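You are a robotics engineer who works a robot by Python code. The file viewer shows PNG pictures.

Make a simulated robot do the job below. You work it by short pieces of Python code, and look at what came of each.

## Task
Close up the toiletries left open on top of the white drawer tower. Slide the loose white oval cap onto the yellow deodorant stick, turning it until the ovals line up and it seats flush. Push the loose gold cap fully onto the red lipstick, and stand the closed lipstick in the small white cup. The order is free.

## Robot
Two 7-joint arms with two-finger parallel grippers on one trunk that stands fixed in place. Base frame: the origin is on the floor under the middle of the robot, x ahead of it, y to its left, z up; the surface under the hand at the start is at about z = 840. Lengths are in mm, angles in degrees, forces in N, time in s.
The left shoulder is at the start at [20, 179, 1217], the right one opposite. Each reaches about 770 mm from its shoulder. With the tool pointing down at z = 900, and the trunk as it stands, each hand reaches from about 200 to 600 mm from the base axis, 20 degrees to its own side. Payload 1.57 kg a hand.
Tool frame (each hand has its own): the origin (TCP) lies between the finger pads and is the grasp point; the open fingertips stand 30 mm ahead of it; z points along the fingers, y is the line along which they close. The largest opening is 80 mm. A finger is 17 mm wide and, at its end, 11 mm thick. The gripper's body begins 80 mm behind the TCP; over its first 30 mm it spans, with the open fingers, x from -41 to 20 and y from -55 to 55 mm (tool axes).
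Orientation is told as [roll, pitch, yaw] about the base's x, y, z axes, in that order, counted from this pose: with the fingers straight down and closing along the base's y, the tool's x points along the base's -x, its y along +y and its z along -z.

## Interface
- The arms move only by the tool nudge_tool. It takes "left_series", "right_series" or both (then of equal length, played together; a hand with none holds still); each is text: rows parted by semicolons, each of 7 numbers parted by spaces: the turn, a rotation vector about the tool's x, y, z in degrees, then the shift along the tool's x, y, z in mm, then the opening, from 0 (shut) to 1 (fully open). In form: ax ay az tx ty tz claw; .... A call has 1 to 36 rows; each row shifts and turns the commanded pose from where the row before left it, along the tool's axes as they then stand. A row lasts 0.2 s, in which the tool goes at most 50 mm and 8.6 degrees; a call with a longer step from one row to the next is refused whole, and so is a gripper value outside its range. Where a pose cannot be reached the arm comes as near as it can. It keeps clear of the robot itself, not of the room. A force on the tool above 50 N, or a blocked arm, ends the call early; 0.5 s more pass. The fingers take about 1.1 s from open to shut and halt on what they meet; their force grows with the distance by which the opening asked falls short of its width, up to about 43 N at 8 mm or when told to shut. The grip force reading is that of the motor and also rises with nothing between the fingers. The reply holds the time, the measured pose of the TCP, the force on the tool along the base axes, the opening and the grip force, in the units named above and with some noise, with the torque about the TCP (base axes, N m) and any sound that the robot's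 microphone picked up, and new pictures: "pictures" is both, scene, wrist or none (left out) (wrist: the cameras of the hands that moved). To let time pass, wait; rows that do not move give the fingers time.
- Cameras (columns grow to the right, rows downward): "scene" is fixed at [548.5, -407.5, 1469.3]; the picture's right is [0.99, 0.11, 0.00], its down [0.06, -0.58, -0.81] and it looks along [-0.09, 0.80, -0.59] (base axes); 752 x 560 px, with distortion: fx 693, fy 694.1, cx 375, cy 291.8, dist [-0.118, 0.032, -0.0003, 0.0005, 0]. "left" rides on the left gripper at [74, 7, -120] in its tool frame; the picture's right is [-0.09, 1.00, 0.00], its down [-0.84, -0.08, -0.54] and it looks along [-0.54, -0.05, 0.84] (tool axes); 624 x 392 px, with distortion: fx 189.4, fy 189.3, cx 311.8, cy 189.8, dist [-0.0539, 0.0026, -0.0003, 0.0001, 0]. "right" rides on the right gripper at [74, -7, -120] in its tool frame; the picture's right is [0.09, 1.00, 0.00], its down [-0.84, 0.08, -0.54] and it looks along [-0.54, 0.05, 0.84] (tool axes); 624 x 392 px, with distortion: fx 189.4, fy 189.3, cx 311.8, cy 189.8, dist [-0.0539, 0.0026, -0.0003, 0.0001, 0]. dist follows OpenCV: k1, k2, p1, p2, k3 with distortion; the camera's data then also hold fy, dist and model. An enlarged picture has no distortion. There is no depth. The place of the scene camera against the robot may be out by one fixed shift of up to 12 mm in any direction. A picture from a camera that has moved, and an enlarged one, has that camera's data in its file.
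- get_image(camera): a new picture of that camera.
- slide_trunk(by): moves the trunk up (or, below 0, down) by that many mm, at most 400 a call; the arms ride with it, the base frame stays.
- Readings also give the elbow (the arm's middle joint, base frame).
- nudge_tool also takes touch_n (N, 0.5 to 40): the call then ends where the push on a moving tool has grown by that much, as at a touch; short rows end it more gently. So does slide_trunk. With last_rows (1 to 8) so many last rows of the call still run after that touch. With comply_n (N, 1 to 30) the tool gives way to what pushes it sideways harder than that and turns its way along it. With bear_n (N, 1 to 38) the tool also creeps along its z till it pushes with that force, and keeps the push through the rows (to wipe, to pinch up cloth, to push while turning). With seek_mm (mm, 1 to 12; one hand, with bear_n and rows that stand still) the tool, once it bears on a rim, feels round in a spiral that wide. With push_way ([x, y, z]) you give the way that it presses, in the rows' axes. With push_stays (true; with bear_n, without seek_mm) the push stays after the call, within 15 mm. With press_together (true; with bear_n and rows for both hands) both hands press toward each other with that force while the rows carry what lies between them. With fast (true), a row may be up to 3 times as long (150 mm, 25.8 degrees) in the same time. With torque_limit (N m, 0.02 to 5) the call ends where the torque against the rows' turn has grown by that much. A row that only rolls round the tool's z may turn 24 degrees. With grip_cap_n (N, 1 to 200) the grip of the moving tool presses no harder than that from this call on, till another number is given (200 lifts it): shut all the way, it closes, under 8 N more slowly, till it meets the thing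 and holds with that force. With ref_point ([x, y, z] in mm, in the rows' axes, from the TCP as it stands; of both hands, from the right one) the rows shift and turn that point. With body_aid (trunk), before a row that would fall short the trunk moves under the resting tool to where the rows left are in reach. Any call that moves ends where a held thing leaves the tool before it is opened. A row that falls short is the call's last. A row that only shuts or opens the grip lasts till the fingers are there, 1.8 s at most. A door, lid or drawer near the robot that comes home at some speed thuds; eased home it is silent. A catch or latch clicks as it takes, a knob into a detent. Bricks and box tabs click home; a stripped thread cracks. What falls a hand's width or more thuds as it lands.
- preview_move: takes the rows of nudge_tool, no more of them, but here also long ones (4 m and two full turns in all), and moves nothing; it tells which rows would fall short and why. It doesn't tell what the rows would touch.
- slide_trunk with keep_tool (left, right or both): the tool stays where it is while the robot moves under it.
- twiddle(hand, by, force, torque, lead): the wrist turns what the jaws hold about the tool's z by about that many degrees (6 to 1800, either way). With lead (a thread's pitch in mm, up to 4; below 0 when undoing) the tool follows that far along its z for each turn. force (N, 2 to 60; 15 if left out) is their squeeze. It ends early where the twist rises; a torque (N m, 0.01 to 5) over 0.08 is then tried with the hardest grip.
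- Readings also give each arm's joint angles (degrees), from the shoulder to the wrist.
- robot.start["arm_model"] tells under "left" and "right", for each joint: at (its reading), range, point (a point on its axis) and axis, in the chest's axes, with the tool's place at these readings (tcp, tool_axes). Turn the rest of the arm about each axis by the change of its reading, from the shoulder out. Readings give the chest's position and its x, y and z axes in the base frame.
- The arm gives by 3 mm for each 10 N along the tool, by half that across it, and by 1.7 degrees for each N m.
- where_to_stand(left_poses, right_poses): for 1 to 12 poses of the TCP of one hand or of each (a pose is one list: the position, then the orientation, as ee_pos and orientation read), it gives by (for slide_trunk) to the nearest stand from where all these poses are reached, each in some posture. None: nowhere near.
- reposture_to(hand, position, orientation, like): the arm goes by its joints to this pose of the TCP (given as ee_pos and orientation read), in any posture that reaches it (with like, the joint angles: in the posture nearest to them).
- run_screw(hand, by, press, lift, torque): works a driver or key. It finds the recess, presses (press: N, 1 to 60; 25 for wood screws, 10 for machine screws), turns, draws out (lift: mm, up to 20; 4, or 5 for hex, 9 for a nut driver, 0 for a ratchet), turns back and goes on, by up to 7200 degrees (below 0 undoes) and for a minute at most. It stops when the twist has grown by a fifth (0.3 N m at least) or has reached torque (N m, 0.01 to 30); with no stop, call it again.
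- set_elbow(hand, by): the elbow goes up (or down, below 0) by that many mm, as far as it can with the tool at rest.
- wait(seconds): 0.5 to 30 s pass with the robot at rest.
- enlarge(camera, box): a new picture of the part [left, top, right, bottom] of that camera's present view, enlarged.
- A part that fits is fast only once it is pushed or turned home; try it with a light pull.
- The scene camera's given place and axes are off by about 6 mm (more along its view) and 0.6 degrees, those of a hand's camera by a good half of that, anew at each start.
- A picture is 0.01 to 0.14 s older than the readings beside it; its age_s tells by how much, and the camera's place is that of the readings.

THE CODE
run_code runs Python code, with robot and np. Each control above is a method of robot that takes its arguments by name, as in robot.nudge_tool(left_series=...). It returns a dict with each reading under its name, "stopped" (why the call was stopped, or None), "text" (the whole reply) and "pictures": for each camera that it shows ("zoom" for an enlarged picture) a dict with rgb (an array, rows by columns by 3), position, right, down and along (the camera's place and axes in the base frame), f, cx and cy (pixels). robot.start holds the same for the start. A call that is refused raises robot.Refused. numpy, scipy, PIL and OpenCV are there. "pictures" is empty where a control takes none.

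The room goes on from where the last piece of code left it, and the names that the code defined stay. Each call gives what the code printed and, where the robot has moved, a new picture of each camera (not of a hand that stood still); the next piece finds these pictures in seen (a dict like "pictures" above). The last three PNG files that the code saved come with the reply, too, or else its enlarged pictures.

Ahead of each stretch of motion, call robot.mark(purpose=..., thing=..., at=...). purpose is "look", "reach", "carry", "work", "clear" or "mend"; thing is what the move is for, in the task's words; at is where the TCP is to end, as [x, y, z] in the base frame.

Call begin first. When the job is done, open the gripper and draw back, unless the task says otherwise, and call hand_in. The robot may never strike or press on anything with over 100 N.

Request:
begin()

```text
The code runs in /workdir/runs/start0.
clock: 0.0
left_ee_pos: [395.9, 390.4, 1186.7]
left_orientation: [0.0, -0.1, 0.0]
left_ft_force: [-0.4, -0.2, 0.5]
left_torque: [0.02, 0.0, -0.02]
left_opening: 80.0
left_gripper_force: 0.1
left_joint angles: [-27.4, 126.8, 29.1, 79.7, 122.2, -92.3, 8.3]
left_elbow: [126.9, 405.3, 1371.8]
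right_ee_pos: [399.2, 28.2, 1169.3]
right_orientation: [-0.1, 0.0, 0.1]
right_ft_force: [-0.3, -0.2, 0.2]
right_torque: [0.02, -0.02, -0.02]
right_opening: 80.0
right_gripper_force: 0.0
right_joint angles: [96.9, 8.8, -66.5, 81.4, 93.5, -115.2, 74.7]
right_elbow: [311.5, -202.1, 1261.3]
trunk travel left (down, up): [-271.0, 299.0]
chest position: [0.0, -0.1, 1217.7]
chest axes: [[1.0, 0.0, 0.0], [0.0, 1.0, 0.0], [0.0, 0.0, 1.0]]
at 0 s; pictures: scene, right, left
```

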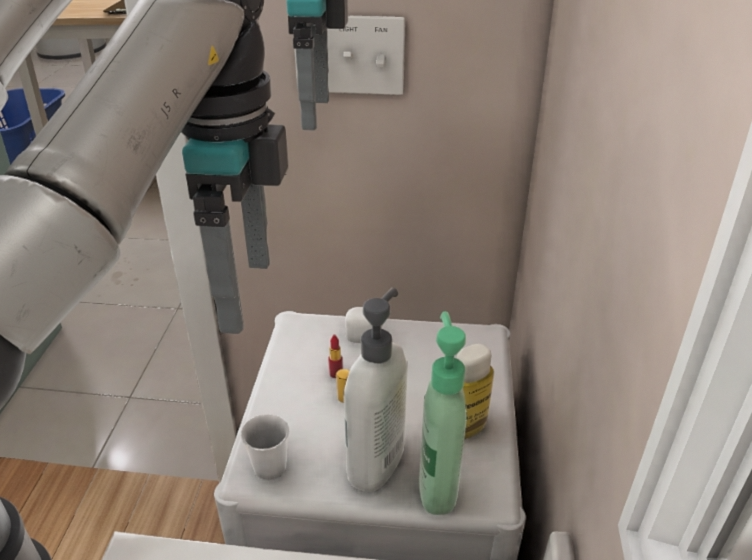

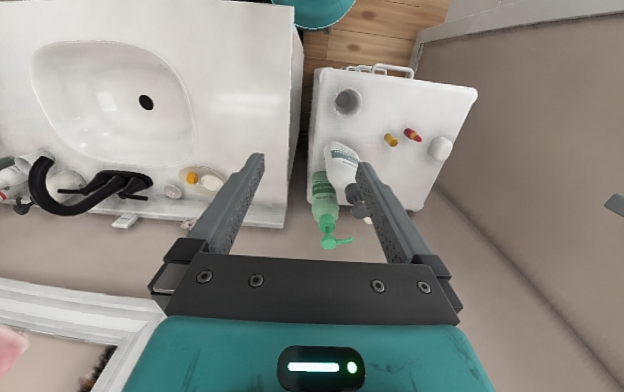

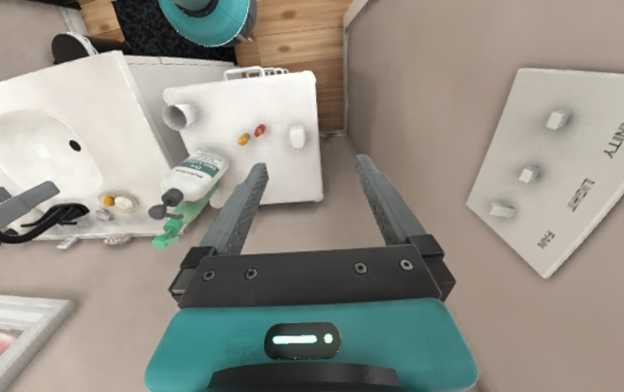

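```python
s=robot.start
print(s.keys())
for k,v in s['pictures'].items():
    print(k,{a:(b if a!='rgb' else b.shape) for a,b in v.items()})
print(s['arm_model'])
z1=robot.enlarge(camera='scene',box=[220,280,540,520])
z2=robot.enlarge(camera='scene',box=[300,295,420,415])
z3=robot.enlarge(camera='scene',box=[410,325,530,445])
print(z1['text'])
print({a:(b if a!='rgb' else b.shape) for a,b in z1['pictures']['zoom'].items()})
```

```text
dict_keys(['stopped', 'text', 'clock', 'left_ee_pos', 'left_orientation', 'left_ft_force', 'left_torque', 'left_opening', 'left_gripper_force', 'left_joint angles', 'left_elbow', 'right_ee_pos', 'right_orientation', 'right_ft_force', 'right_torque', 'right_opening', 'right_gripper_force', 'right_joint angles', 'right_elbow', 'trunk travel left (down, up)', 'chest position', 'chest axes', 'pictures', 'arm_model'])
scene {'position': array([ 548.5, -407.5, 1469.3]), 'right': array([0.9939, 0.1103, 0.    ]), 'down': array([ 0.0647, -0.5835, -0.8095]), 'along': array([-0.0893,  0.8046, -0.5871]), 'f': 693.0, 'cx': 375.0, 'cy': 291.8, 'fy': 694.1, 'dist': array([-0.118 ,  0.032 , -0.0003,  0.0005,  0.    ]), 'model': 'radial', 'age_s': 0.05, 'rgb': (560, 752, 3)}
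right {'position': array([ 326.4,   20.2, 1290.6]), 'right': array([-9.290e-02,  9.957e-01,  2.000e-04]), 'down': array([0.8363, 0.0779, 0.5426]), 'along': array([ 0.5403,  0.0505, -0.84  ]), 'f': 189.4, 'cx': 311.8, 'cy': 189.8, 'fy': 189.3, 'dist': array([-0.0539,  0.0026, -0.0003,  0.0001,  0.    ]), 'model': 'radial', 'age_s': 0.03, 'rgb': (392, 624, 3)}
left {'position': array([ 322.7,  396.4, 1306.4]), 'right': array([9.100e-02, 9.959e-01, 3.000e-04]), 'down': array([ 0.837 , -0.0766,  0.5418]), 'along': array([ 0.5396, -0.049 , -0.8405]), 'f': 189.4, 'cx': 311.8, 'cy': 189.8, 'fy': 189.3, 'dist': array([-0.0539,  0.0026, -0.0003,  0.0001,  0.    ]), 'model': 'radial', 'age_s': 0.023, 'rgb': (392, 624, 3)}
{'left': {'at': [-27.37, 126.8, 29.13, 79.72, 122.24, -92.31, 8.32], 'range': [[-66.0, 170.0], [-23.0, 147.0], [-147.0, 147.0], [2.0, 144.0], [-164.0, 164.0], [-115.0, 115.0], [-172.0, 172.0]], 'point': [[20.0, 113.2, 0.0], [20.0, 179.2, 0.0], [44.1, 249.2, 46.5], [127.2, 404.1, 153.3], [215.1, 415.5, 171.9], [395.8, 389.2, 179.3], [395.9, 389.2, 124.3]], 'axis': [[0.0, -1.0, 0.0], [0.8881, 0.0, -0.4597], [-0.2754, -0.8007, -0.532], [0.1108, 0.5233, -0.8449], [-0.9888, 0.144, -0.0405], [-0.1441, -0.9896, -0.0003], [-0.0003, -0.0002, 1.0]], 'slides': [False, False, False, False, False, False, False], 'tcp': [395.9, 389.3, -30.7], 'tool_axes': [[-1.0, -0.0006, -0.0003], [-0.0006, 1.0, 0.0002], [0.0003, 0.0002, -1.0]]}, 'right': {'at': [96.86, 8.85, -66.53, 81.38, 93.47, -115.17, 74.67], 'range': [[-66.0, 170.0], [-23.0, 147.0], [-147.0, 147.0], [2.0, 144.0], [-164.0, 164.0], [-115.0, 115.0], [-172.0, 172.0]], 'point': [[20.0, -113.2, 0.0], [20.0, -179.2, 0.0], [105.7, -192.7, 10.3], [308.3, -198.3, 46.0], [355.9, -131.4, 84.1], [399.5, 28.2, 161.9], [399.5, 28.2, 106.9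]], 'axis': [[0.0, -1.0, 0.0], [0.1194, 0.0, -0.9928], [0.981, -0.1538, 0.118], [-0.1703, -0.3935, 0.9034], [0.2386, 0.8731, 0.4252], [0.9646, -0.2636, 0.0], [0.0, -0.0001, -1.0]], 'slides': [False, False, False, False, False, False, False], 'tcp': [399.5, 28.2, -48.1], 'tool_axes': [[-1.0, -0.0009, 0.0], [-0.0009, 1.0, -0.0001], [0.0, -0.0001, -1.0]]}}
2.30 times; it has an f, cx and cy of its own
{'position': array([ 548.5, -407.5, 1469.3]), 'right': array([0.9939, 0.1103, 0.    ]), 'down': array([ 0.0647, -0.5835, -0.8095]), 'along': array([-0.0893,  0.8046, -0.5871]), 'f': 1591.9, 'cx': 364.3, 'cy': 27.1, 'age_s': 0.05, 'rgb': (561, 752, 3)}
at 0 s; pictures: 002_zoom.png, 003_zoom.png, 004_zoom.png
```

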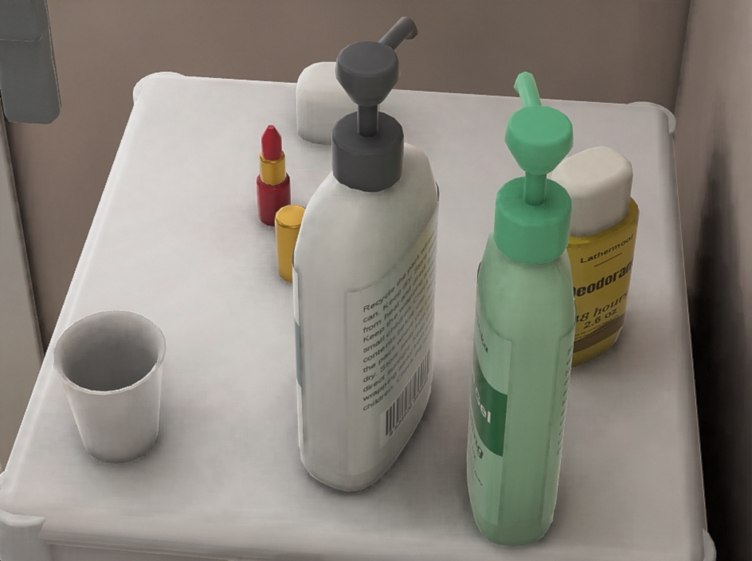

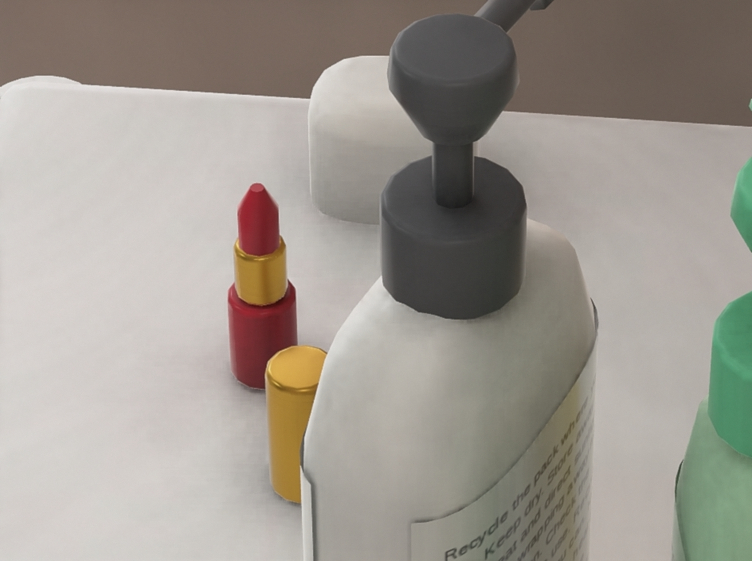

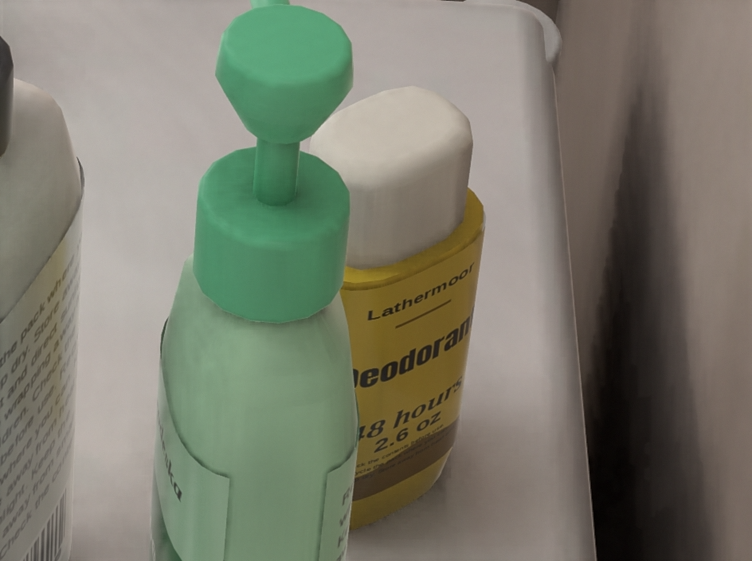

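```python
zl=robot.enlarge(camera='left',box=[150,60,340,260])
zr=robot.enlarge(camera='right',box=[300,55,490,255])
for z in (zl,zr):
    print(z['text'],{a:(b if a!='rgb' else b.shape) for a,b in z['pictures']['zoom'].items()})
```

```text
1.82 times; it has an f, cx and cy of its own {'position': array([ 322.7,  396.4, 1306.4]), 'right': array([9.100e-02, 9.959e-01, 3.000e-04]), 'down': array([ 0.837 , -0.0766,  0.5418]), 'along': array([ 0.5396, -0.049 , -0.8405]), 'f': 344.8, 'cx': 443.8, 'cy': 253.7, 'age_s': 0.023, 'rgb': (388, 624, 3)}
1.80 times; it has an f, cx and cy of its own {'position': array([ 326.4,   20.2, 1290.6]), 'right': array([-9.290e-02,  9.957e-01,  2.000e-04]), 'down': array([0.8363, 0.0779, 0.5426]), 'along': array([ 0.5403,  0.0505, -0.84  ]), 'f': 340.7, 'cx': 148.4, 'cy': 263.7, 'age_s': 0.03, 'rgb': (388, 624, 3)}
at 0 s; pictures: 005_zoom.png, 006_zoom.png
```

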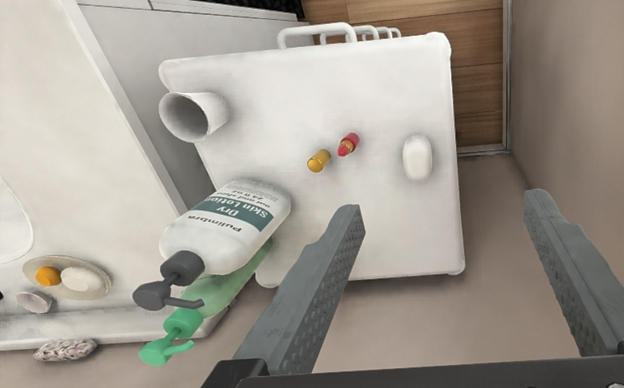

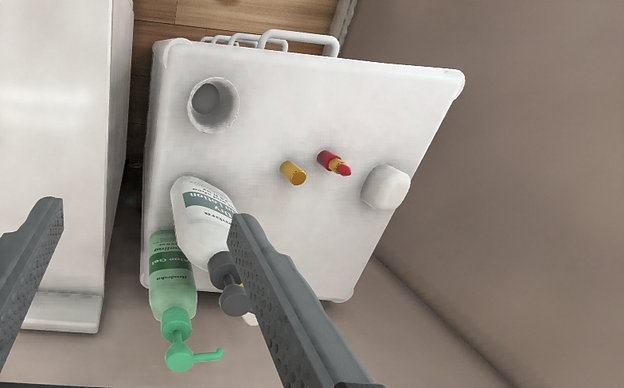

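```python
import cv2
from PIL import Image, ImageDraw
from scipy.spatial.transform import Rotation as R
from scipy.optimize import least_squares
def ray(p,u,v):
    f=p['f'];fy=p.get('fy',f)
    if p.get('dist') is not None:
        K=np.array([[f,0,p['cx']],[0,fy,p['cy']],[0,0,1.]])
        x,y=cv2.undistortPointsIter(np.array([[[u,v]]],float),K,np.array(p['dist'],float),None,None,(3,100,1e-9))[0,0]
    else:
        x=(u-p['cx'])/f;y=(v-p['cy'])/fy
    d=x*p['right']+y*p['down']+p['along']
    return np.array(p['position'],float),d/np.linalg.norm(d)
def proj(p,X):
    X=np.atleast_2d(np.array(X,float))-p['position']
    x=X@p['right']/(X@p['along']);y=X@p['down']/(X@p['along'])
    f=p['f'];fy=p.get('fy',f)
    if p.get('dist') is not None:
        k1,k2,p1,p2,k3=p['dist'];r2=x*x+y*y;c=1+k1*r2+k2*r2**2+k3*r2**3
        x,y=x*c+2*p1*x*y+p2*(r2+2*x*x),y*c+p1*(r2+2*y*y)+2*p2*x*y
    return np.stack([f*x+p['cx'],fy*y+p['cy']],-1)
def onz(p,u,v,z):
    o,d=ray(p,u,v);return o+d*(z-o[2])/d[2]
def tri(obs):
    A=np.zeros((3,3));b=np.zeros(3);rs=[]
    for p,u,v in obs:
        o,d=ray(p,u,v);M=np.eye(3)-np.outer(d,d);A+=M;b+=M@o;rs.append((o,M))
    X=np.linalg.solve(A,b)
    return X,[round(float(np.linalg.norm(M@(X-o))),1) for o,M in rs]
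def Z(cam,box): return robot.enlarge(camera=cam,box=box)['pictures']['zoom']
S1=z1['pictures']['zoom'];S2=z2['pictures']['zoom'];S3=z3['pictures']['zoom']
L0=zl['pictures']['zoom'];R0=zr['pictures']['zoom']
L1=Z('left',[220,103,324,168])
R1=Z('right',[366,110,470,175])
R2=Z('right',[305,180,409,255])
np.set_printoptions(precision=1,suppress=True)
```

```text
at 0 s; pictures: 007_zoom.png, 008_zoom.png, 009_zoom.png
```

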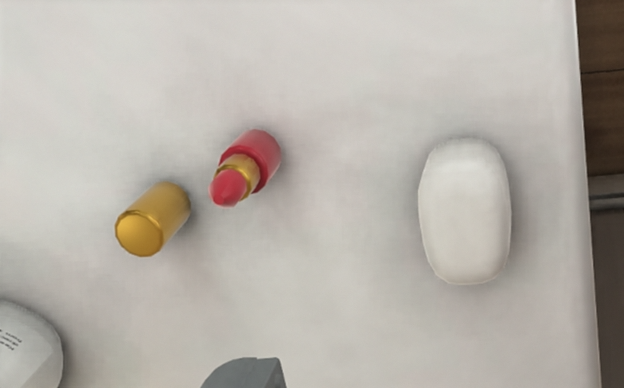

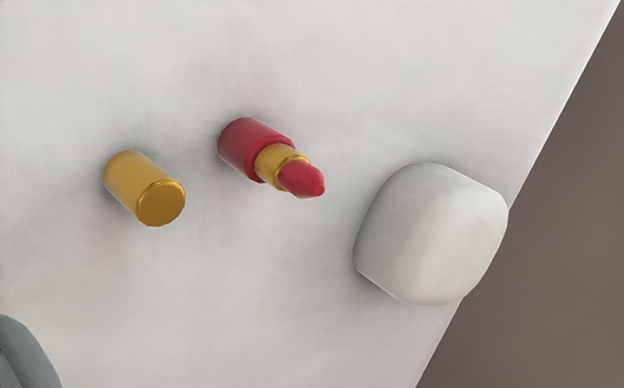

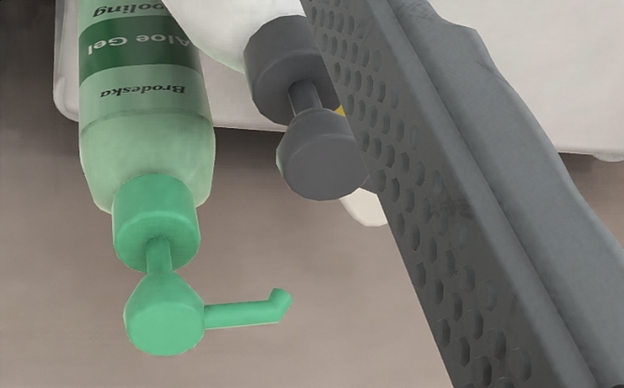

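```python
def T(name,obs):
    print(name,*tri(obs))
    if len(obs)==3:
        for a,b in ((0,1),(0,2),(1,2)): print('    ',a,b,*tri([obs[a],obs[b]]))
T('lip tip',[(S2,257,187),(L1,217,200),(R1,321,190)])
T('gold top',[(S2,298,367),(L1,138,234),(R1,161,203)])
T('cup top',[(S1,110,349),(L0,184,117),(R0,213,104)])
T('black pump top',[(S2,453,54),(L0,149,297),(R2,326,168)])
T('green pump top',[(S3,285,50),(L0,152,356),(R2,164,327)])
T('green nozzle',[(S1,524,76),(L0,192,343),(R2,286,318)])
T('black nozzle',[(S1,408,21),(L0,202,303)])
T('corner',[(S1,140,80),(L0,447,37),(R0,463,72)])
T('corner2',[(S1,672,110),(L0,463,272),(R0,351,297)])
for z in (835,840,845):
    print(z,'lip base',onz(S2,263,366,z),onz(L1,258,152,z),onz(R1,240,140,z))
    print(z,'gold base',onz(L1,169,203,z),onz(R1,124,171,z))
    print(z,'corners',onz(S1,0,490,z),onz(R0,153,42,z),onz(R0,143,285,z),onz(s['pictures']['scene'],523,522,z))
```

```text
lip tip [427.6 262.8 908.2] [5.4, 4.4, 2.4]
     0 1 [426.6 264.1 908.8] [4.7, 4.7]
     0 2 [425.2 253.3 917.7] [1.7, 1.7]
     1 2 [431.4 263.8 903.8] [1.1, 1.1]
gold top [445.  219.2 882.7] [5.8, 4.7, 3.6]
     0 1 [443.7 221.4 883.5] [4.8, 4.8]
     0 2 [442.2 209.3 894.2] [1.5, 1.5]
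     1 2 [449.8 219.5 875.8] [0.9, 0.9]
cup top [373.5  96.7 899.7] [3.7, 4.1, 4.0]
     0 1 [373.4  99.8 900.6] [2.9, 2.9]
     0 2 [372.6  91.3 909. ] [0.7, 0.7]
     1 2 [375.7  94.2 891.5] [1.7, 1.7]
black pump top [ 496.7  112.9 1071. ] [4.8, 4.2, 5.4]
     0 1 [ 493.7  117.8 1069.8] [2.3, 2.3]
     0 2 [ 493.8  105.7 1079.4] [1.5, 1.5]
     1 2 [ 502.2  111.6 1066.4] [2.8, 2.8]
green pump top [ 567.8   75.4 1072.7] [4.5, 4.6, 5.1]
     0 1 [ 565.5   80.7 1071.2] [2.4, 2.4]
     0 2 [ 563.7   69.7 1079.6] [1.0, 1.0]
     1 2 [ 575.5   72.9 1067.5] [2.1, 2.1]
green nozzle [ 561.9  116.2 1067.1] [5.3, 5.4, 7.3]
     0 1 [ 558.4  121.9 1064.6] [2.0, 2.0]
     0 2 [ 557.5  107.8 1076.6] [2.3, 2.3]
     1 2 [ 569.7  114.7 1062. ] [4.5, 4.5]
black nozzle [ 507.9  156.2 1064.6] [3.0, 3.0]
corner [320.  396.7 828. ] [8.6, 9.1, 1.9]
     0 1 [320.1 397.2 829.5] [8.8, 8.8]
     0 2 [318.4 379.2 843.9] [2.5, 2.5]
     1 2 [324.2 399.7 821.6] [4.4, 4.4]
corner2 [657.7 397.  835.6] [2.8, 5.5, 2.9]
     0 1 [658.7 396.4 836.8] [4.1, 4.1]
     0 2 [656.2 398.5 832.2] [0.4, 0.4]
     1 2 [658.8 397.8 836.2] [4.1, 4.1]
835 lip base [420.2 270.3 835. ] [432.9 263.4 835. ] [431.  263.4 835. ]
835 gold base [450.7 220.  835. ] [448.6 218.2 835. ]
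835 corners [318.7  62.7 835. ] [324.4  25.3 835. ] [662.2  42.6 835. ] [658.1  57.9 835. ]
840 lip base [421.2 264.9 840. ] [431.8 264.8 840. ] [429.9 260.8 840. ]
840 gold base [449.3 221.9 840. ] [447.3 216.  840. ]
840 corners [320.5  59.  840. ] [324.5  25.2 840. ] [658.5  42.3 840. ] [657.2  54.2 840. ]
845 lip base [422.2 259.6 845. ] [430.6 266.2 845. ] [428.7 258.1 845. ]
845 gold base [448.  223.7 845. ] [445.9 213.9 845. ]
845 corners [322.4  55.3 845. ] [324.5  25.1 845. ] [654.8  42.1 845. ] [656.4  50.6 845. ]
at 0 s; pictures: none, as the robot has not moved
```

```python
S4=Z('scene',[160,210,330,340])
S5=Z('scene',[250,40,375,135])
L2=Z('left',[240,130,390,220])
```

```text
at 0 s; pictures: 010_zoom.png, 011_zoom.png, 012_zoom.png
```

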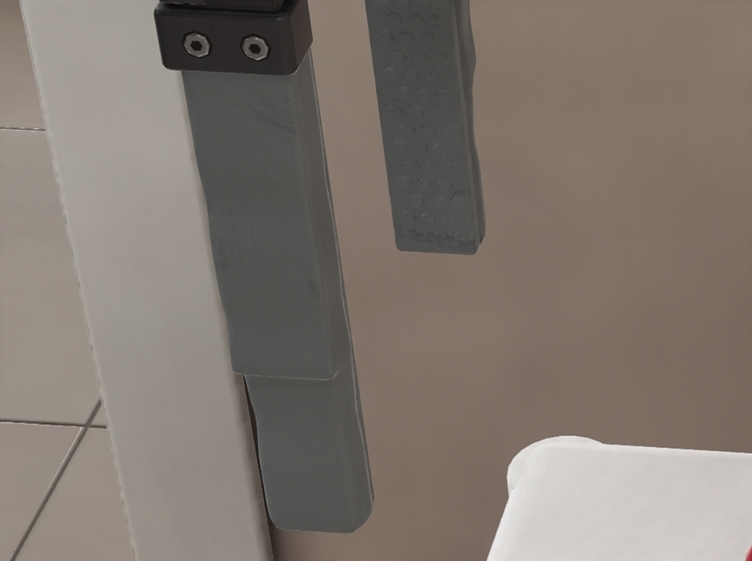

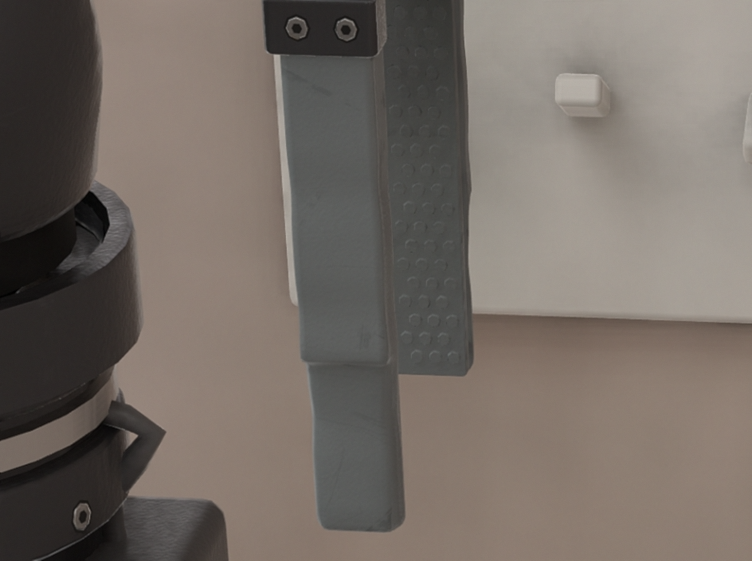

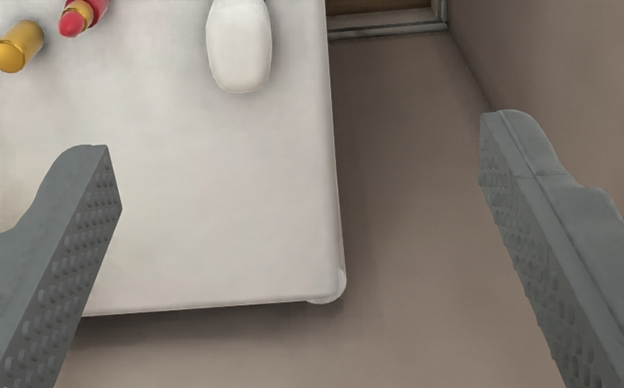

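```python
R3=Z('right',[235,130,385,220])
R4=Z('right',[560,180,624,230])
L3=Z('left',[0,165,90,235])
```

```text
at 0 s; pictures: 013_zoom.png, 014_zoom.png, 015_zoom.png
```

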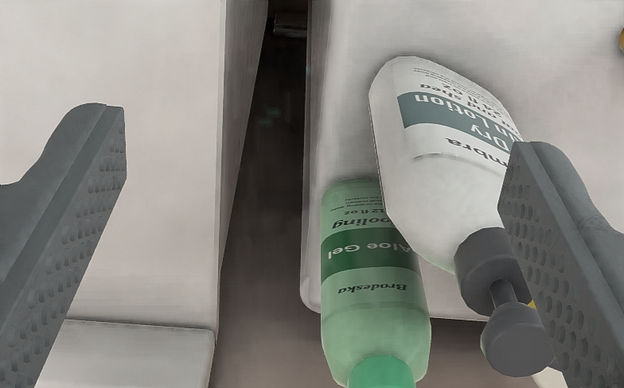

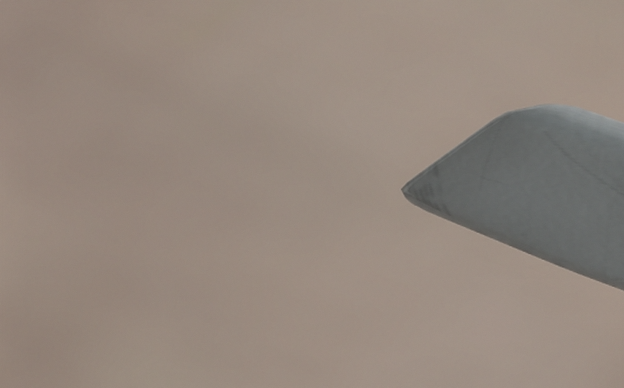

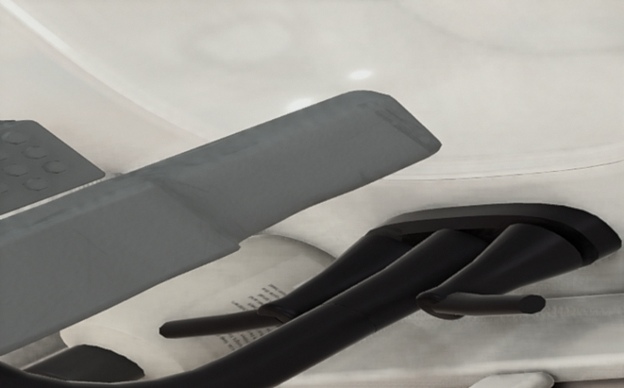

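```python
R0m=np.diag([-1.,1,-1])
def Rm(o): return R.from_euler('xyz',o,degrees=True).as_matrix()@R0m
def ori(M): return R.from_matrix(M@R0m.T).as_euler('xyz',degrees=True)
def pose(r,h): return np.array(r[h+'_ee_pos'],float),Rm(r[h+'_orientation'])
def tp(r,h,v):
    p,M=pose(r,h);return p+M@np.array(v,float)
for n in 'S1 S2 S3 S4 S5'.split(): globals()[n]['cam']='scene'
for n in 'L0 L1 L2 L3'.split(): globals()[n]['cam']='left'
for n in 'R0 R1 R2 R3 R4'.split(): globals()[n]['cam']='right'
for k in s['pictures']: s['pictures'][k]['cam']=k
def corr(p,c):
    q=dict(p);B=np.stack([p['right'],p['down'],p['along']],1)
    q['position']=p['position']+B@c[:3]
    B2=B@R.from_rotvec(np.radians(c[3:6])).as_matrix()
    q['right'],q['down'],q['along']=B2.T
    return q
known=[(S4,396,250,tp(s,'right',[8.5,40,30]),.7),(S4,477,254,tp(s,'right',[-8.5,40,30]),.7),
(S4,315,530,tp(s,'right',[0,-51,29]),1.2),
(S5,468,376,tp(s,'left',[-8.5,40,30]),.7),(S5,357,530,tp(s,'left',[0,-51,29]),1.2),
(L2,106,145,tp(s,'left',[8.5,-40,30]),.5),(L2,122,208,tp(s,'left',[-8.5,-40,30]),.5),(L2,481,114,tp(s,'left',[8.5,40,30]),.5),(L2,479,183,tp(s,'left',[-8.5,40,30]),.5),
(R3,124,108,tp(s,'right',[8.5,-40,30]),.5),(R3,127,177,tp(s,'right',[-8.5,-40,30]),.5),(R3,514,142,tp(s,'right',[8.5,40,30]),.5),(R3,497,205,tp(s,'right',[-8.5,40,30]),.5),
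(L3,35,121,tp(s,'right',[8.5,-40,30]),1),(L3,106,175,tp(s,'right',[-8.5,-40,30]),1),(L3,414,120,tp(s,'right',[0,51,29]),1.5),(R4,452,151,tp(s,'left',[0,-51,29]),1.5)]
for p,u,v,X,sg in known: print(p['cam'],u,v,proj(p,X)[0])
feats={'liptip':[(S2,257,187),(L1,217,200),(R1,321,190)],
'goldtop':[(S2,298,367),(L1,138,234),(R1,161,203)],
'cuptop':[(S1,110,349),(L0,184,117),(R0,213,104)],
'bpump':[(S2,453,54),(L0,149,297),(R2,326,168)],
'gpump':[(S3,285,50),(L0,152,356),(R2,164,327)]}
cams=['scene','left','right']
def BA(known,feats,sig={},verbose=True):
    names=list(feats)
    x0=np.concatenate([np.zeros(18)]+[tri(feats[n])[0] for n in names])
    def err(p,u,v,X,C):
        q=corr(p,C[p['cam']]);d=np.linalg.norm(X-q['position'])
        o,r=ray(q,u,v);e=(X-o)-r*((X-o)@r)
        return e
    def f(x):
        C={c:x[6*i:6*i+6] for i,c in enumerate(cams)}
        r=[C['scene']/np.array([8,8,10,.5,.5,.5]),C['left']/np.array([2.5,2.5,3,.35,.35,.35]),C['right']/np.array([2.5,2.5,3,.35,.35,.35])]
        for p,u,v,X,sg in known: r.append(err(p,u,v,X,C)/sg)
        for i,n in enumerate(names):
            for p,u,v in feats[n]: r.append(err(p,u,v,x[18+3*i:21+3*i],C)/sig.get(n,1.))
        return np.concatenate(r)
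    so=least_squares(f,x0);x=so.x
    cov=np.linalg.inv(so.jac.T@so.jac);sd=np.sqrt(np.diag(cov))
    C={c:x[6*i:6*i+6] for i,c in enumerate(cams)}
    P={n:x[18+3*i:21+3*i] for i,n in enumerate(names)}
    if verbose:
        for c in C: print(c,np.round(C[c],2).tolist())
        print('known',[round(float(np.linalg.norm(err(p,u,v,X,C))),1) for p,u,v,X,sg in known])
        for i,n in enumerate(names): print(n,P[n],sd[18+3*i:21+3*i],[round(float(np.linalg.norm(err(p,u,v,P[n],C))),1) for p,u,v in feats[n]])
    return C,P
C,P=BA(known,feats,{'liptip':.6,'goldtop':.6})
```

```text
scene 396 250 [413.9 250. ]
scene 477 254 [497.4 255.2]
scene 315 530 [330.1 537.1]
scene 468 376 [508.6 346.8]
scene 357 530 [396.4 500.6]
left 106 145 [107.8 144.4]
left 122 208 [124.9 214.6]
left 481 114 [492.3 111.7]
left 479 183 [488.9 185.3]
right 124 108 [135.5 106.8]
right 127 177 [138.4 180.2]
right 514 142 [517.  139.1]
right 497 205 [499.6 209. ]
left 35 121 [-25.6 126.7]
left 106 175 [ 58.4 186.3]
left 414 120 [367.6 128.7]
right 452 151 [489.1 156.3]
scene [1.03, 5.14, -17.94, 0.4, 0.53, 0.24]
left [2.63, 0.97, -4.44, 0.04, -0.4, -0.23]
right [0.21, -0.84, 2.66, -0.23, 0.44, 0.08]
known [0.2, 0.3, 0.8, 0.1, 0.8, 0.5, 0.8, 0.4, 0.3, 0.6, 0.6, 0.9, 0.9, 1.0, 0.5, 1.0, 2.1]
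liptip [430.3 263.3 908.9] [1.  0.7 1.3] [0.2, 0.3, 0.3]
goldtop [447.8 219.3 883. ] [1.1 0.7 1.4] [0.5, 0.4, 0.2]
cuptop [375.3  95.8 900.8] [1.1 1.  1.6] [1.2, 0.4, 0.9]
bpump [ 499.5  112.1 1071.9] [0.8 0.8 1. ] [0.5, 1.7, 1.5]
gpump [ 572.1   74.2 1072.7] [1.  0.9 1.1] [0.1, 0.2, 0.1]
at 0 s; pictures: none, as the robot has not moved
```

```python
def K(p): return corr(p,C[p['cam']])
def Z(cam,box):
    p=robot.enlarge(camera=cam,box=box)['pictures']['zoom'];p['cam']=cam;return p
S6=Z('scene',[425,335,525,445])
def grid(p,box,sc,name,step=20,extra=None):
    im=Image.fromarray(p['rgb']).crop(box).resize((int((box[2]-box[0])*sc),int((box[3]-box[1])*sc)),Image.LANCZOS)
    d=ImageDraw.Draw(im)
    if step:
        for u in range((box[0]//step+1)*step,box[2],step):
            x=(u+.5-box[0])*sc;d.line([x,0,x,6],fill='cyan');d.text((x-8,7),str(u),fill='cyan')
        for v in range((box[1]//step+1)*step,box[3],step):
            y=(v+.5-box[1])*sc;d.line([0,y,6,y],fill='cyan');d.text((8,y-5),str(v),fill='cyan')
    for pts,col in (extra or []):
        uv=proj(K(p),pts);uv=(uv+.5-np.array(box[:2]))*sc
        d.line([tuple(a) for a in uv],fill=col)
    im.save(name);return im
for z in (838,840,842):
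    print(z,'lip base',onz(K(S2),263,366,z),onz(K(L1),258,152,z),onz(K(R1),240,140,z))
    print(z,'gold base',onz(K(L1),169,203,z),onz(K(R1),124,171,z))
print('deo base',[onz(K(S3),u,v,840) for u,v in [(355,528),(380,522),(410,505),(435,487),(446,462)]])
for z in (940,950,960): print(z,'deo top',[onz(K(S3),u,v,z) for u,v in [(391,132),(412,87),(470,122),(440,150),(362,182),(312,143),(360,103)]])
print('white cap top',tri([(K(L1),465,228),(K(R1),458,236),(K(S2),392,82)]))
print('corners',onz(K(S1),0,490,840),onz(K(S1),140,80,840),onz(K(S1),672,110,840),onz(K(s['pictures']['scene']),523,522,840))
sp=s['pictures']
print('switch plate',tri([(K(sp['scene']),404,95),(K(sp['left']),467,206)]),tri([(K(sp['scene']),405,17),(K(sp['left']),546,279)]))
print('wall corner',[ (lambda o,d:o+d*(510-o[1])/d[1])(*ray(K(sp['scene']),u,v)) for u,v in [(553,5),(513,320)]])
```

```text
838 lip base [429.2 267.5 838. ] [431.3 261.8 838. ] [431.7 265.5 838. ]
838 gold base [449.2 218.  838. ] [449.2 220.6 838. ]
840 lip base [429.6 265.3 840. ] [430.9 262.4 840. ] [431.2 264.5 840. ]
840 gold base [448.7 218.8 840. ] [448.7 219.7 840. ]
842 lip base [430.  263.1 842. ] [430.4 262.9 842. ] [430.7 263.4 842. ]
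842 gold base [448.2 219.6 842. ] [448.1 218.8 842. ]
deo base [array([604.9, 164.5, 840. ]), array([611.5, 167.3, 840. ]), array([619.5, 174.2, 840. ]), array([626.3, 181.3, 840. ]), array([629.5, 190.8, 840. ])]
940 deo top [array([606.5, 208.1, 940. ]), array([612.3, 226.7, 940. ]), array([626.8, 214.2, 940. ]), array([618.9, 202.3, 940. ]), array([599., 188., 940.]), array([586.4, 201.7, 940. ]), array([598.7, 218.9, 940. ])]
950 deo top [array([605.5, 196.3, 950. ]), array([611.1, 214.6, 950. ]), array([625.4, 202.2, 950. ]), array([617.6, 190.6, 950. ]), array([598.1, 176.5, 950. ]), array([585.8, 190. , 950. ]), array([597.8, 206.8, 950. ])]
960 deo top [array([604.5, 184.5, 960. ]), array([610. , 202.4, 960. ]), array([624. , 190.3, 960. ]), array([616.3, 178.9, 960. ]), array([597.2, 165.1, 960. ]), array([585.1, 178.3, 960. ]), array([597. , 194.8, 960. ])]
white cap top (array([456.1, 349.7, 879.1]), [2.4, 5.0, 2.9])
corners [325.6  55.5 840. ] [323.1 385.7 840. ] [668.7 389.7 840. ] [667.4  47.6 840. ]
switch plate (array([ 493.3,  594.6, 1112.5]), [0.5, 0.5]) (array([ 491.6,  596.4, 1226.2]), [2.4, 2.4])
wall corner [array([ 686.8,  510. , 1272.1]), array([691.8, 510. , 763.3])]
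at 0 s; pictures: 016_zoom.png
```

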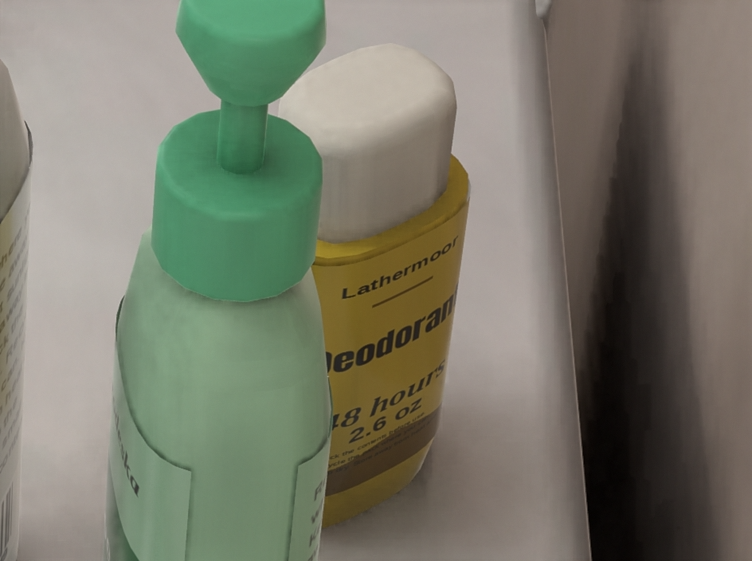

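```python
def enh(p,lo,hi):
    q=dict(p);q['rgb']=np.clip((p['rgb'].astype(float)-lo)/(hi-lo)*255,0,255).astype(np.uint8);return q
a=grid(enh(L1,110,230),(395,115,545,305),4,'a.png');b=grid(enh(R1,90,230),(335,140,525,330),4,'b.png')
im=Image.new('RGB',(a.width+b.width,a.height));im.paste(a,(0,0));im.paste(b,(a.width,0));im.save('a.png')
grid(enh(S2,60,220),(290,40,500,240),4,'b.png')
grid(enh(S6,20,220),(260,20,500,550),2.4,'c.png');
```

```text
at 0 s; pictures: a.png, b.png, c.png
```

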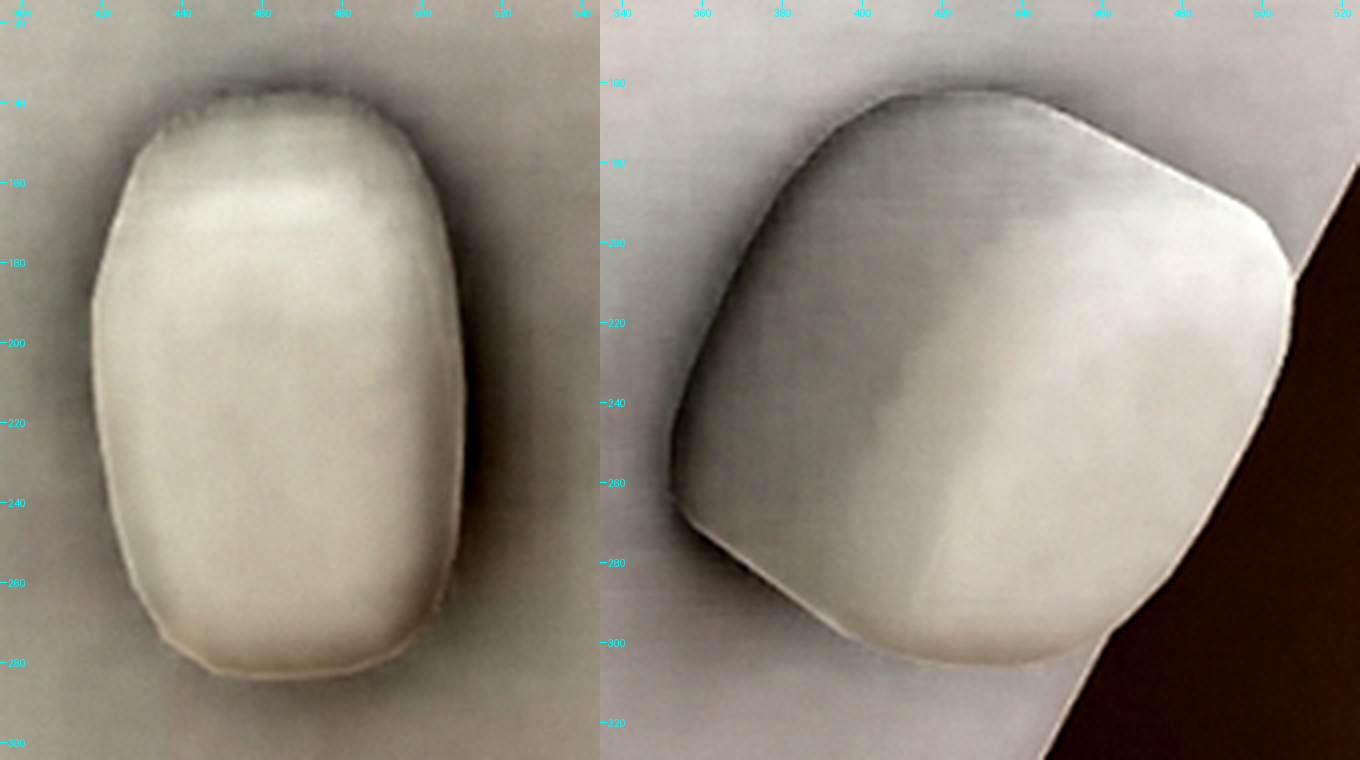

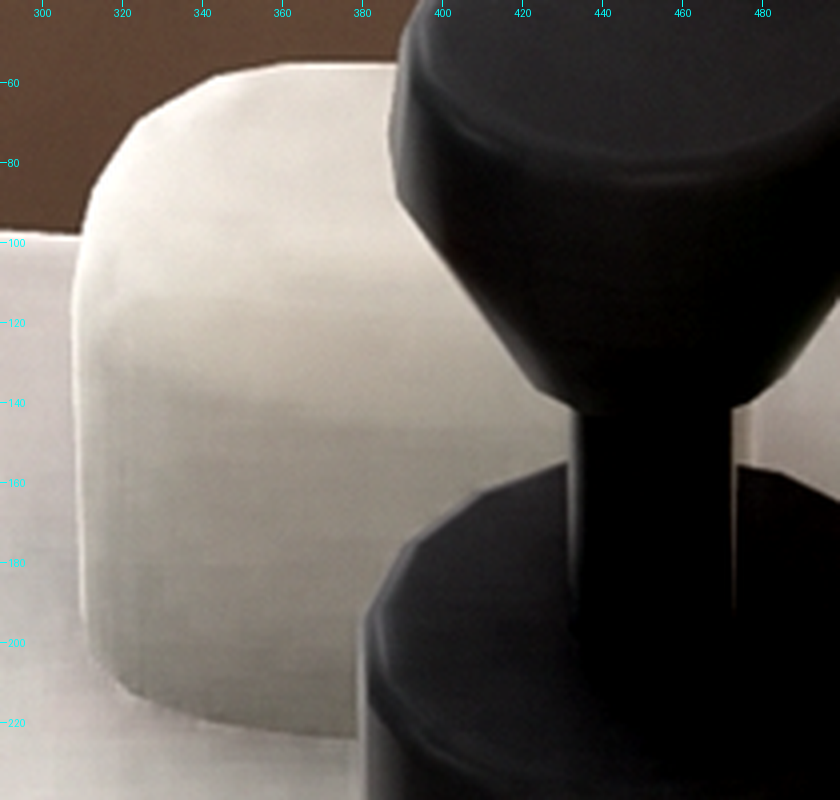

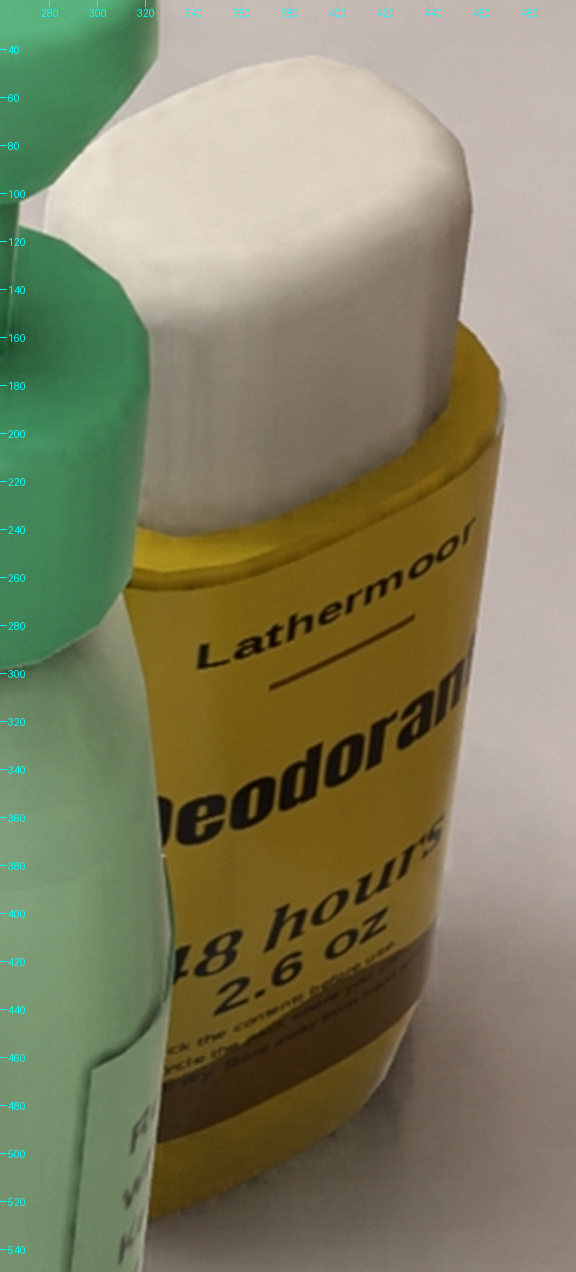

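```python
from scipy.spatial import ConvexHull
def ring(x,y,z,a,b,yaw,n=2.,N=96):
    t=np.linspace(0,2*np.pi,N+1);c,s_=np.cos(t),np.sin(t)
    r=(np.abs(c)**n+np.abs(s_)**n)**(-1/n)
    u,v=a*r*c,b*r*s_;cy,sy=np.cos(np.radians(yaw)),np.sin(np.radians(yaw))
    return np.stack([x+cy*u-sy*v,y+sy*u+cy*v,np.full(N+1,z)],1)
def prism(x,y,z0,z1,a,b,yaw,n,r):
    L=[ring(x,y,z0,a,b,yaw,n)]
    for t in np.radians([0,22,45,68,90]): L.append(ring(x,y,z1-r+r*np.sin(t),a-r+r*np.cos(t),b-r+r*np.cos(t),yaw,n))
    return np.concatenate(L)
def sil(q,X,pts):
    uv=proj(q,X);h=ConvexHull(uv);e=h.equations
    d=(np.array(pts,float)@e[:,:2].T+e[:,2]).max(1)
    return d*((X.mean(0)-q['position'])@q['along'])/q['f']
def hullpts(p,X):
    h=ConvexHull(proj(K(p),X));v=list(h.vertices);return X[v+v[:1]]
def G(pts,box,sc,off=0): return [((u-off)/sc+box[0]-.5,v/sc+box[1]-.5) for u,v in pts]
cL=G([(290,88),(360,100),(415,150),(445,220),(462,320),(466,420),(458,540),(440,610),(405,655),(350,675),(280,681),(212,673),(163,638),(130,580),(103,470),(92,370),(92,300),(112,225),(140,150),(180,112),(225,94)],(395,115),4)
cR=G([(970,90),(1040,103),(1140,152),(1240,202),(1272,232),(1294,290),(1288,350),(1265,420),(1220,505),(1175,575),(1130,618),(1060,658),(1000,667),(920,660),(850,638),(770,583),(695,526),(672,490),(672,430),(700,340),(745,245),(790,175),(840,122),(895,96)],(335,140),4,600)
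cS=G([(380,62),(285,62),(215,76),(137,121),(92,188),(72,300),(76,480),(82,620),(125,690),(200,718),(280,733),(345,738),(756,430)],(290,40),4)
def fcap(x):
    X=prism(x[0],x[1],x[8],x[2],x[3],x[4],x[5],x[6],x[7])
    return np.concatenate([sil(K(L1),X,cL),sil(K(R1),X,cR),sil(K(S2),X,cS)])
so=least_squares(fcap,[455,350,882,29,18,0,2.7,6,841]);capfit=so.x;print('cap x y top a b yaw n r z0',np.round(so.x,2).tolist(),np.std(so.fun))
bx=(260,20)
dW=G([(110,125),(170,97),(240,68),(315,55),(375,71),(425,105),(458,145),(472,205),(466,270),(455,350),(447,405),(420,445),(375,478),(300,515),(240,533),(185,538),(145,527),(46,205)],bx,2.4)
dY=G([(475,338),(498,370),(500,440),(480,600),(460,750),(440,900)],bx,2.4)
dB=G([(390,1075),(355,1120),(300,1158),(225,1197),(160,1218)],bx,2.4)
dS=G([(135,575),(190,577),(270,560),(350,528),(430,482),(475,445),(497,405)],bx,2.4)
def fdeo(x):
    X=prism(x[0],x[1],x[2],x[3],x[4],x[5],x[6],capfit[6],x[7])
    Y=prism(x[0],x[1],860,x[2],capfit[3],capfit[4],x[6],capfit[6],.5)
    B=ring(x[0],x[1],841.5,capfit[3]-x[8],capfit[4]-x[8],x[6],capfit[6])
    S=ring(x[0],x[1],x[2]-.5,capfit[3],capfit[4],x[6],capfit[6])
    return np.concatenate([sil(K(S6),X,dW),sil(K(S6),Y,dY),sil(K(S6),B,dB),sil(K(S6),S,dS),sil(K(R2),X,[(340,200),(349,215),(362,224),(380,226)]),[(x[8]-2)*.3]])
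so=least_squares(fdeo,[605,185,925,955,25,14,45,4,2]);deofit=so.x;print('deo x y sh top a b yaw r taper',np.round(so.x,2).tolist(),np.round(so.fun,1))
print('line',[onz(K(S6),*p,900) for p in G([(270,688),(414,617)],bx,2.4)])
x=deofit
grid(S6,(260,20,500,550),2,'c.png',extra=[(hullpts(S6,prism(x[0],x[1],x[2],x[3],x[4],x[5],x[6],capfit[6],x[7])),'red'),(hullpts(S6,prism(x[0],x[1],841.5,x[2],capfit[3],capfit[4],x[6],capfit[6],.5)),'blue')])
grid(S2,(210,170,340,510),3.5,'a.png')
a=grid(L1,(100,115,300,270),4,'b.png');b=grid(R1,(90,100,340,240),4,'b.png')
im=Image.new('RGB',(b.width,a.height+b.height));im.paste(a,(0,0));im.paste(b,(0,a.height));im.save('b.png')
```

```text
cap x y top a b yaw n r z0 [458.2, 348.52, 887.04, 25.85, 18.07, 0.12, 2.9, 14.94, 841.46] 0.20786467716283263
deo x y sh top a b yaw r taper [605.16, 184.08, 931.42, 964.19, 20.05, 14.76, 39.07, 7.28, 0.78] [ 0.4 -0.  -0.1 -0.  -0.1  0.1 -0.1 -0.2  0.1  0.  -0.  -0.2  0.1  0.1
 -0.   0.  -0.2  0.6  0.1  0.1  0.3  0.5  0.5  0.6 -0.6  0.   0.4  0.4
  0.1  0.2  0.1  0.1  0.3 -0.1 -0.3 -0.4 -0.5  0.2 -0.2 -0.  -0.4]
line [array([610.6, 178.6, 900. ]), array([624.9, 190.1, 900. ])]
at 0 s; pictures: c.png, a.png, b.png
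```

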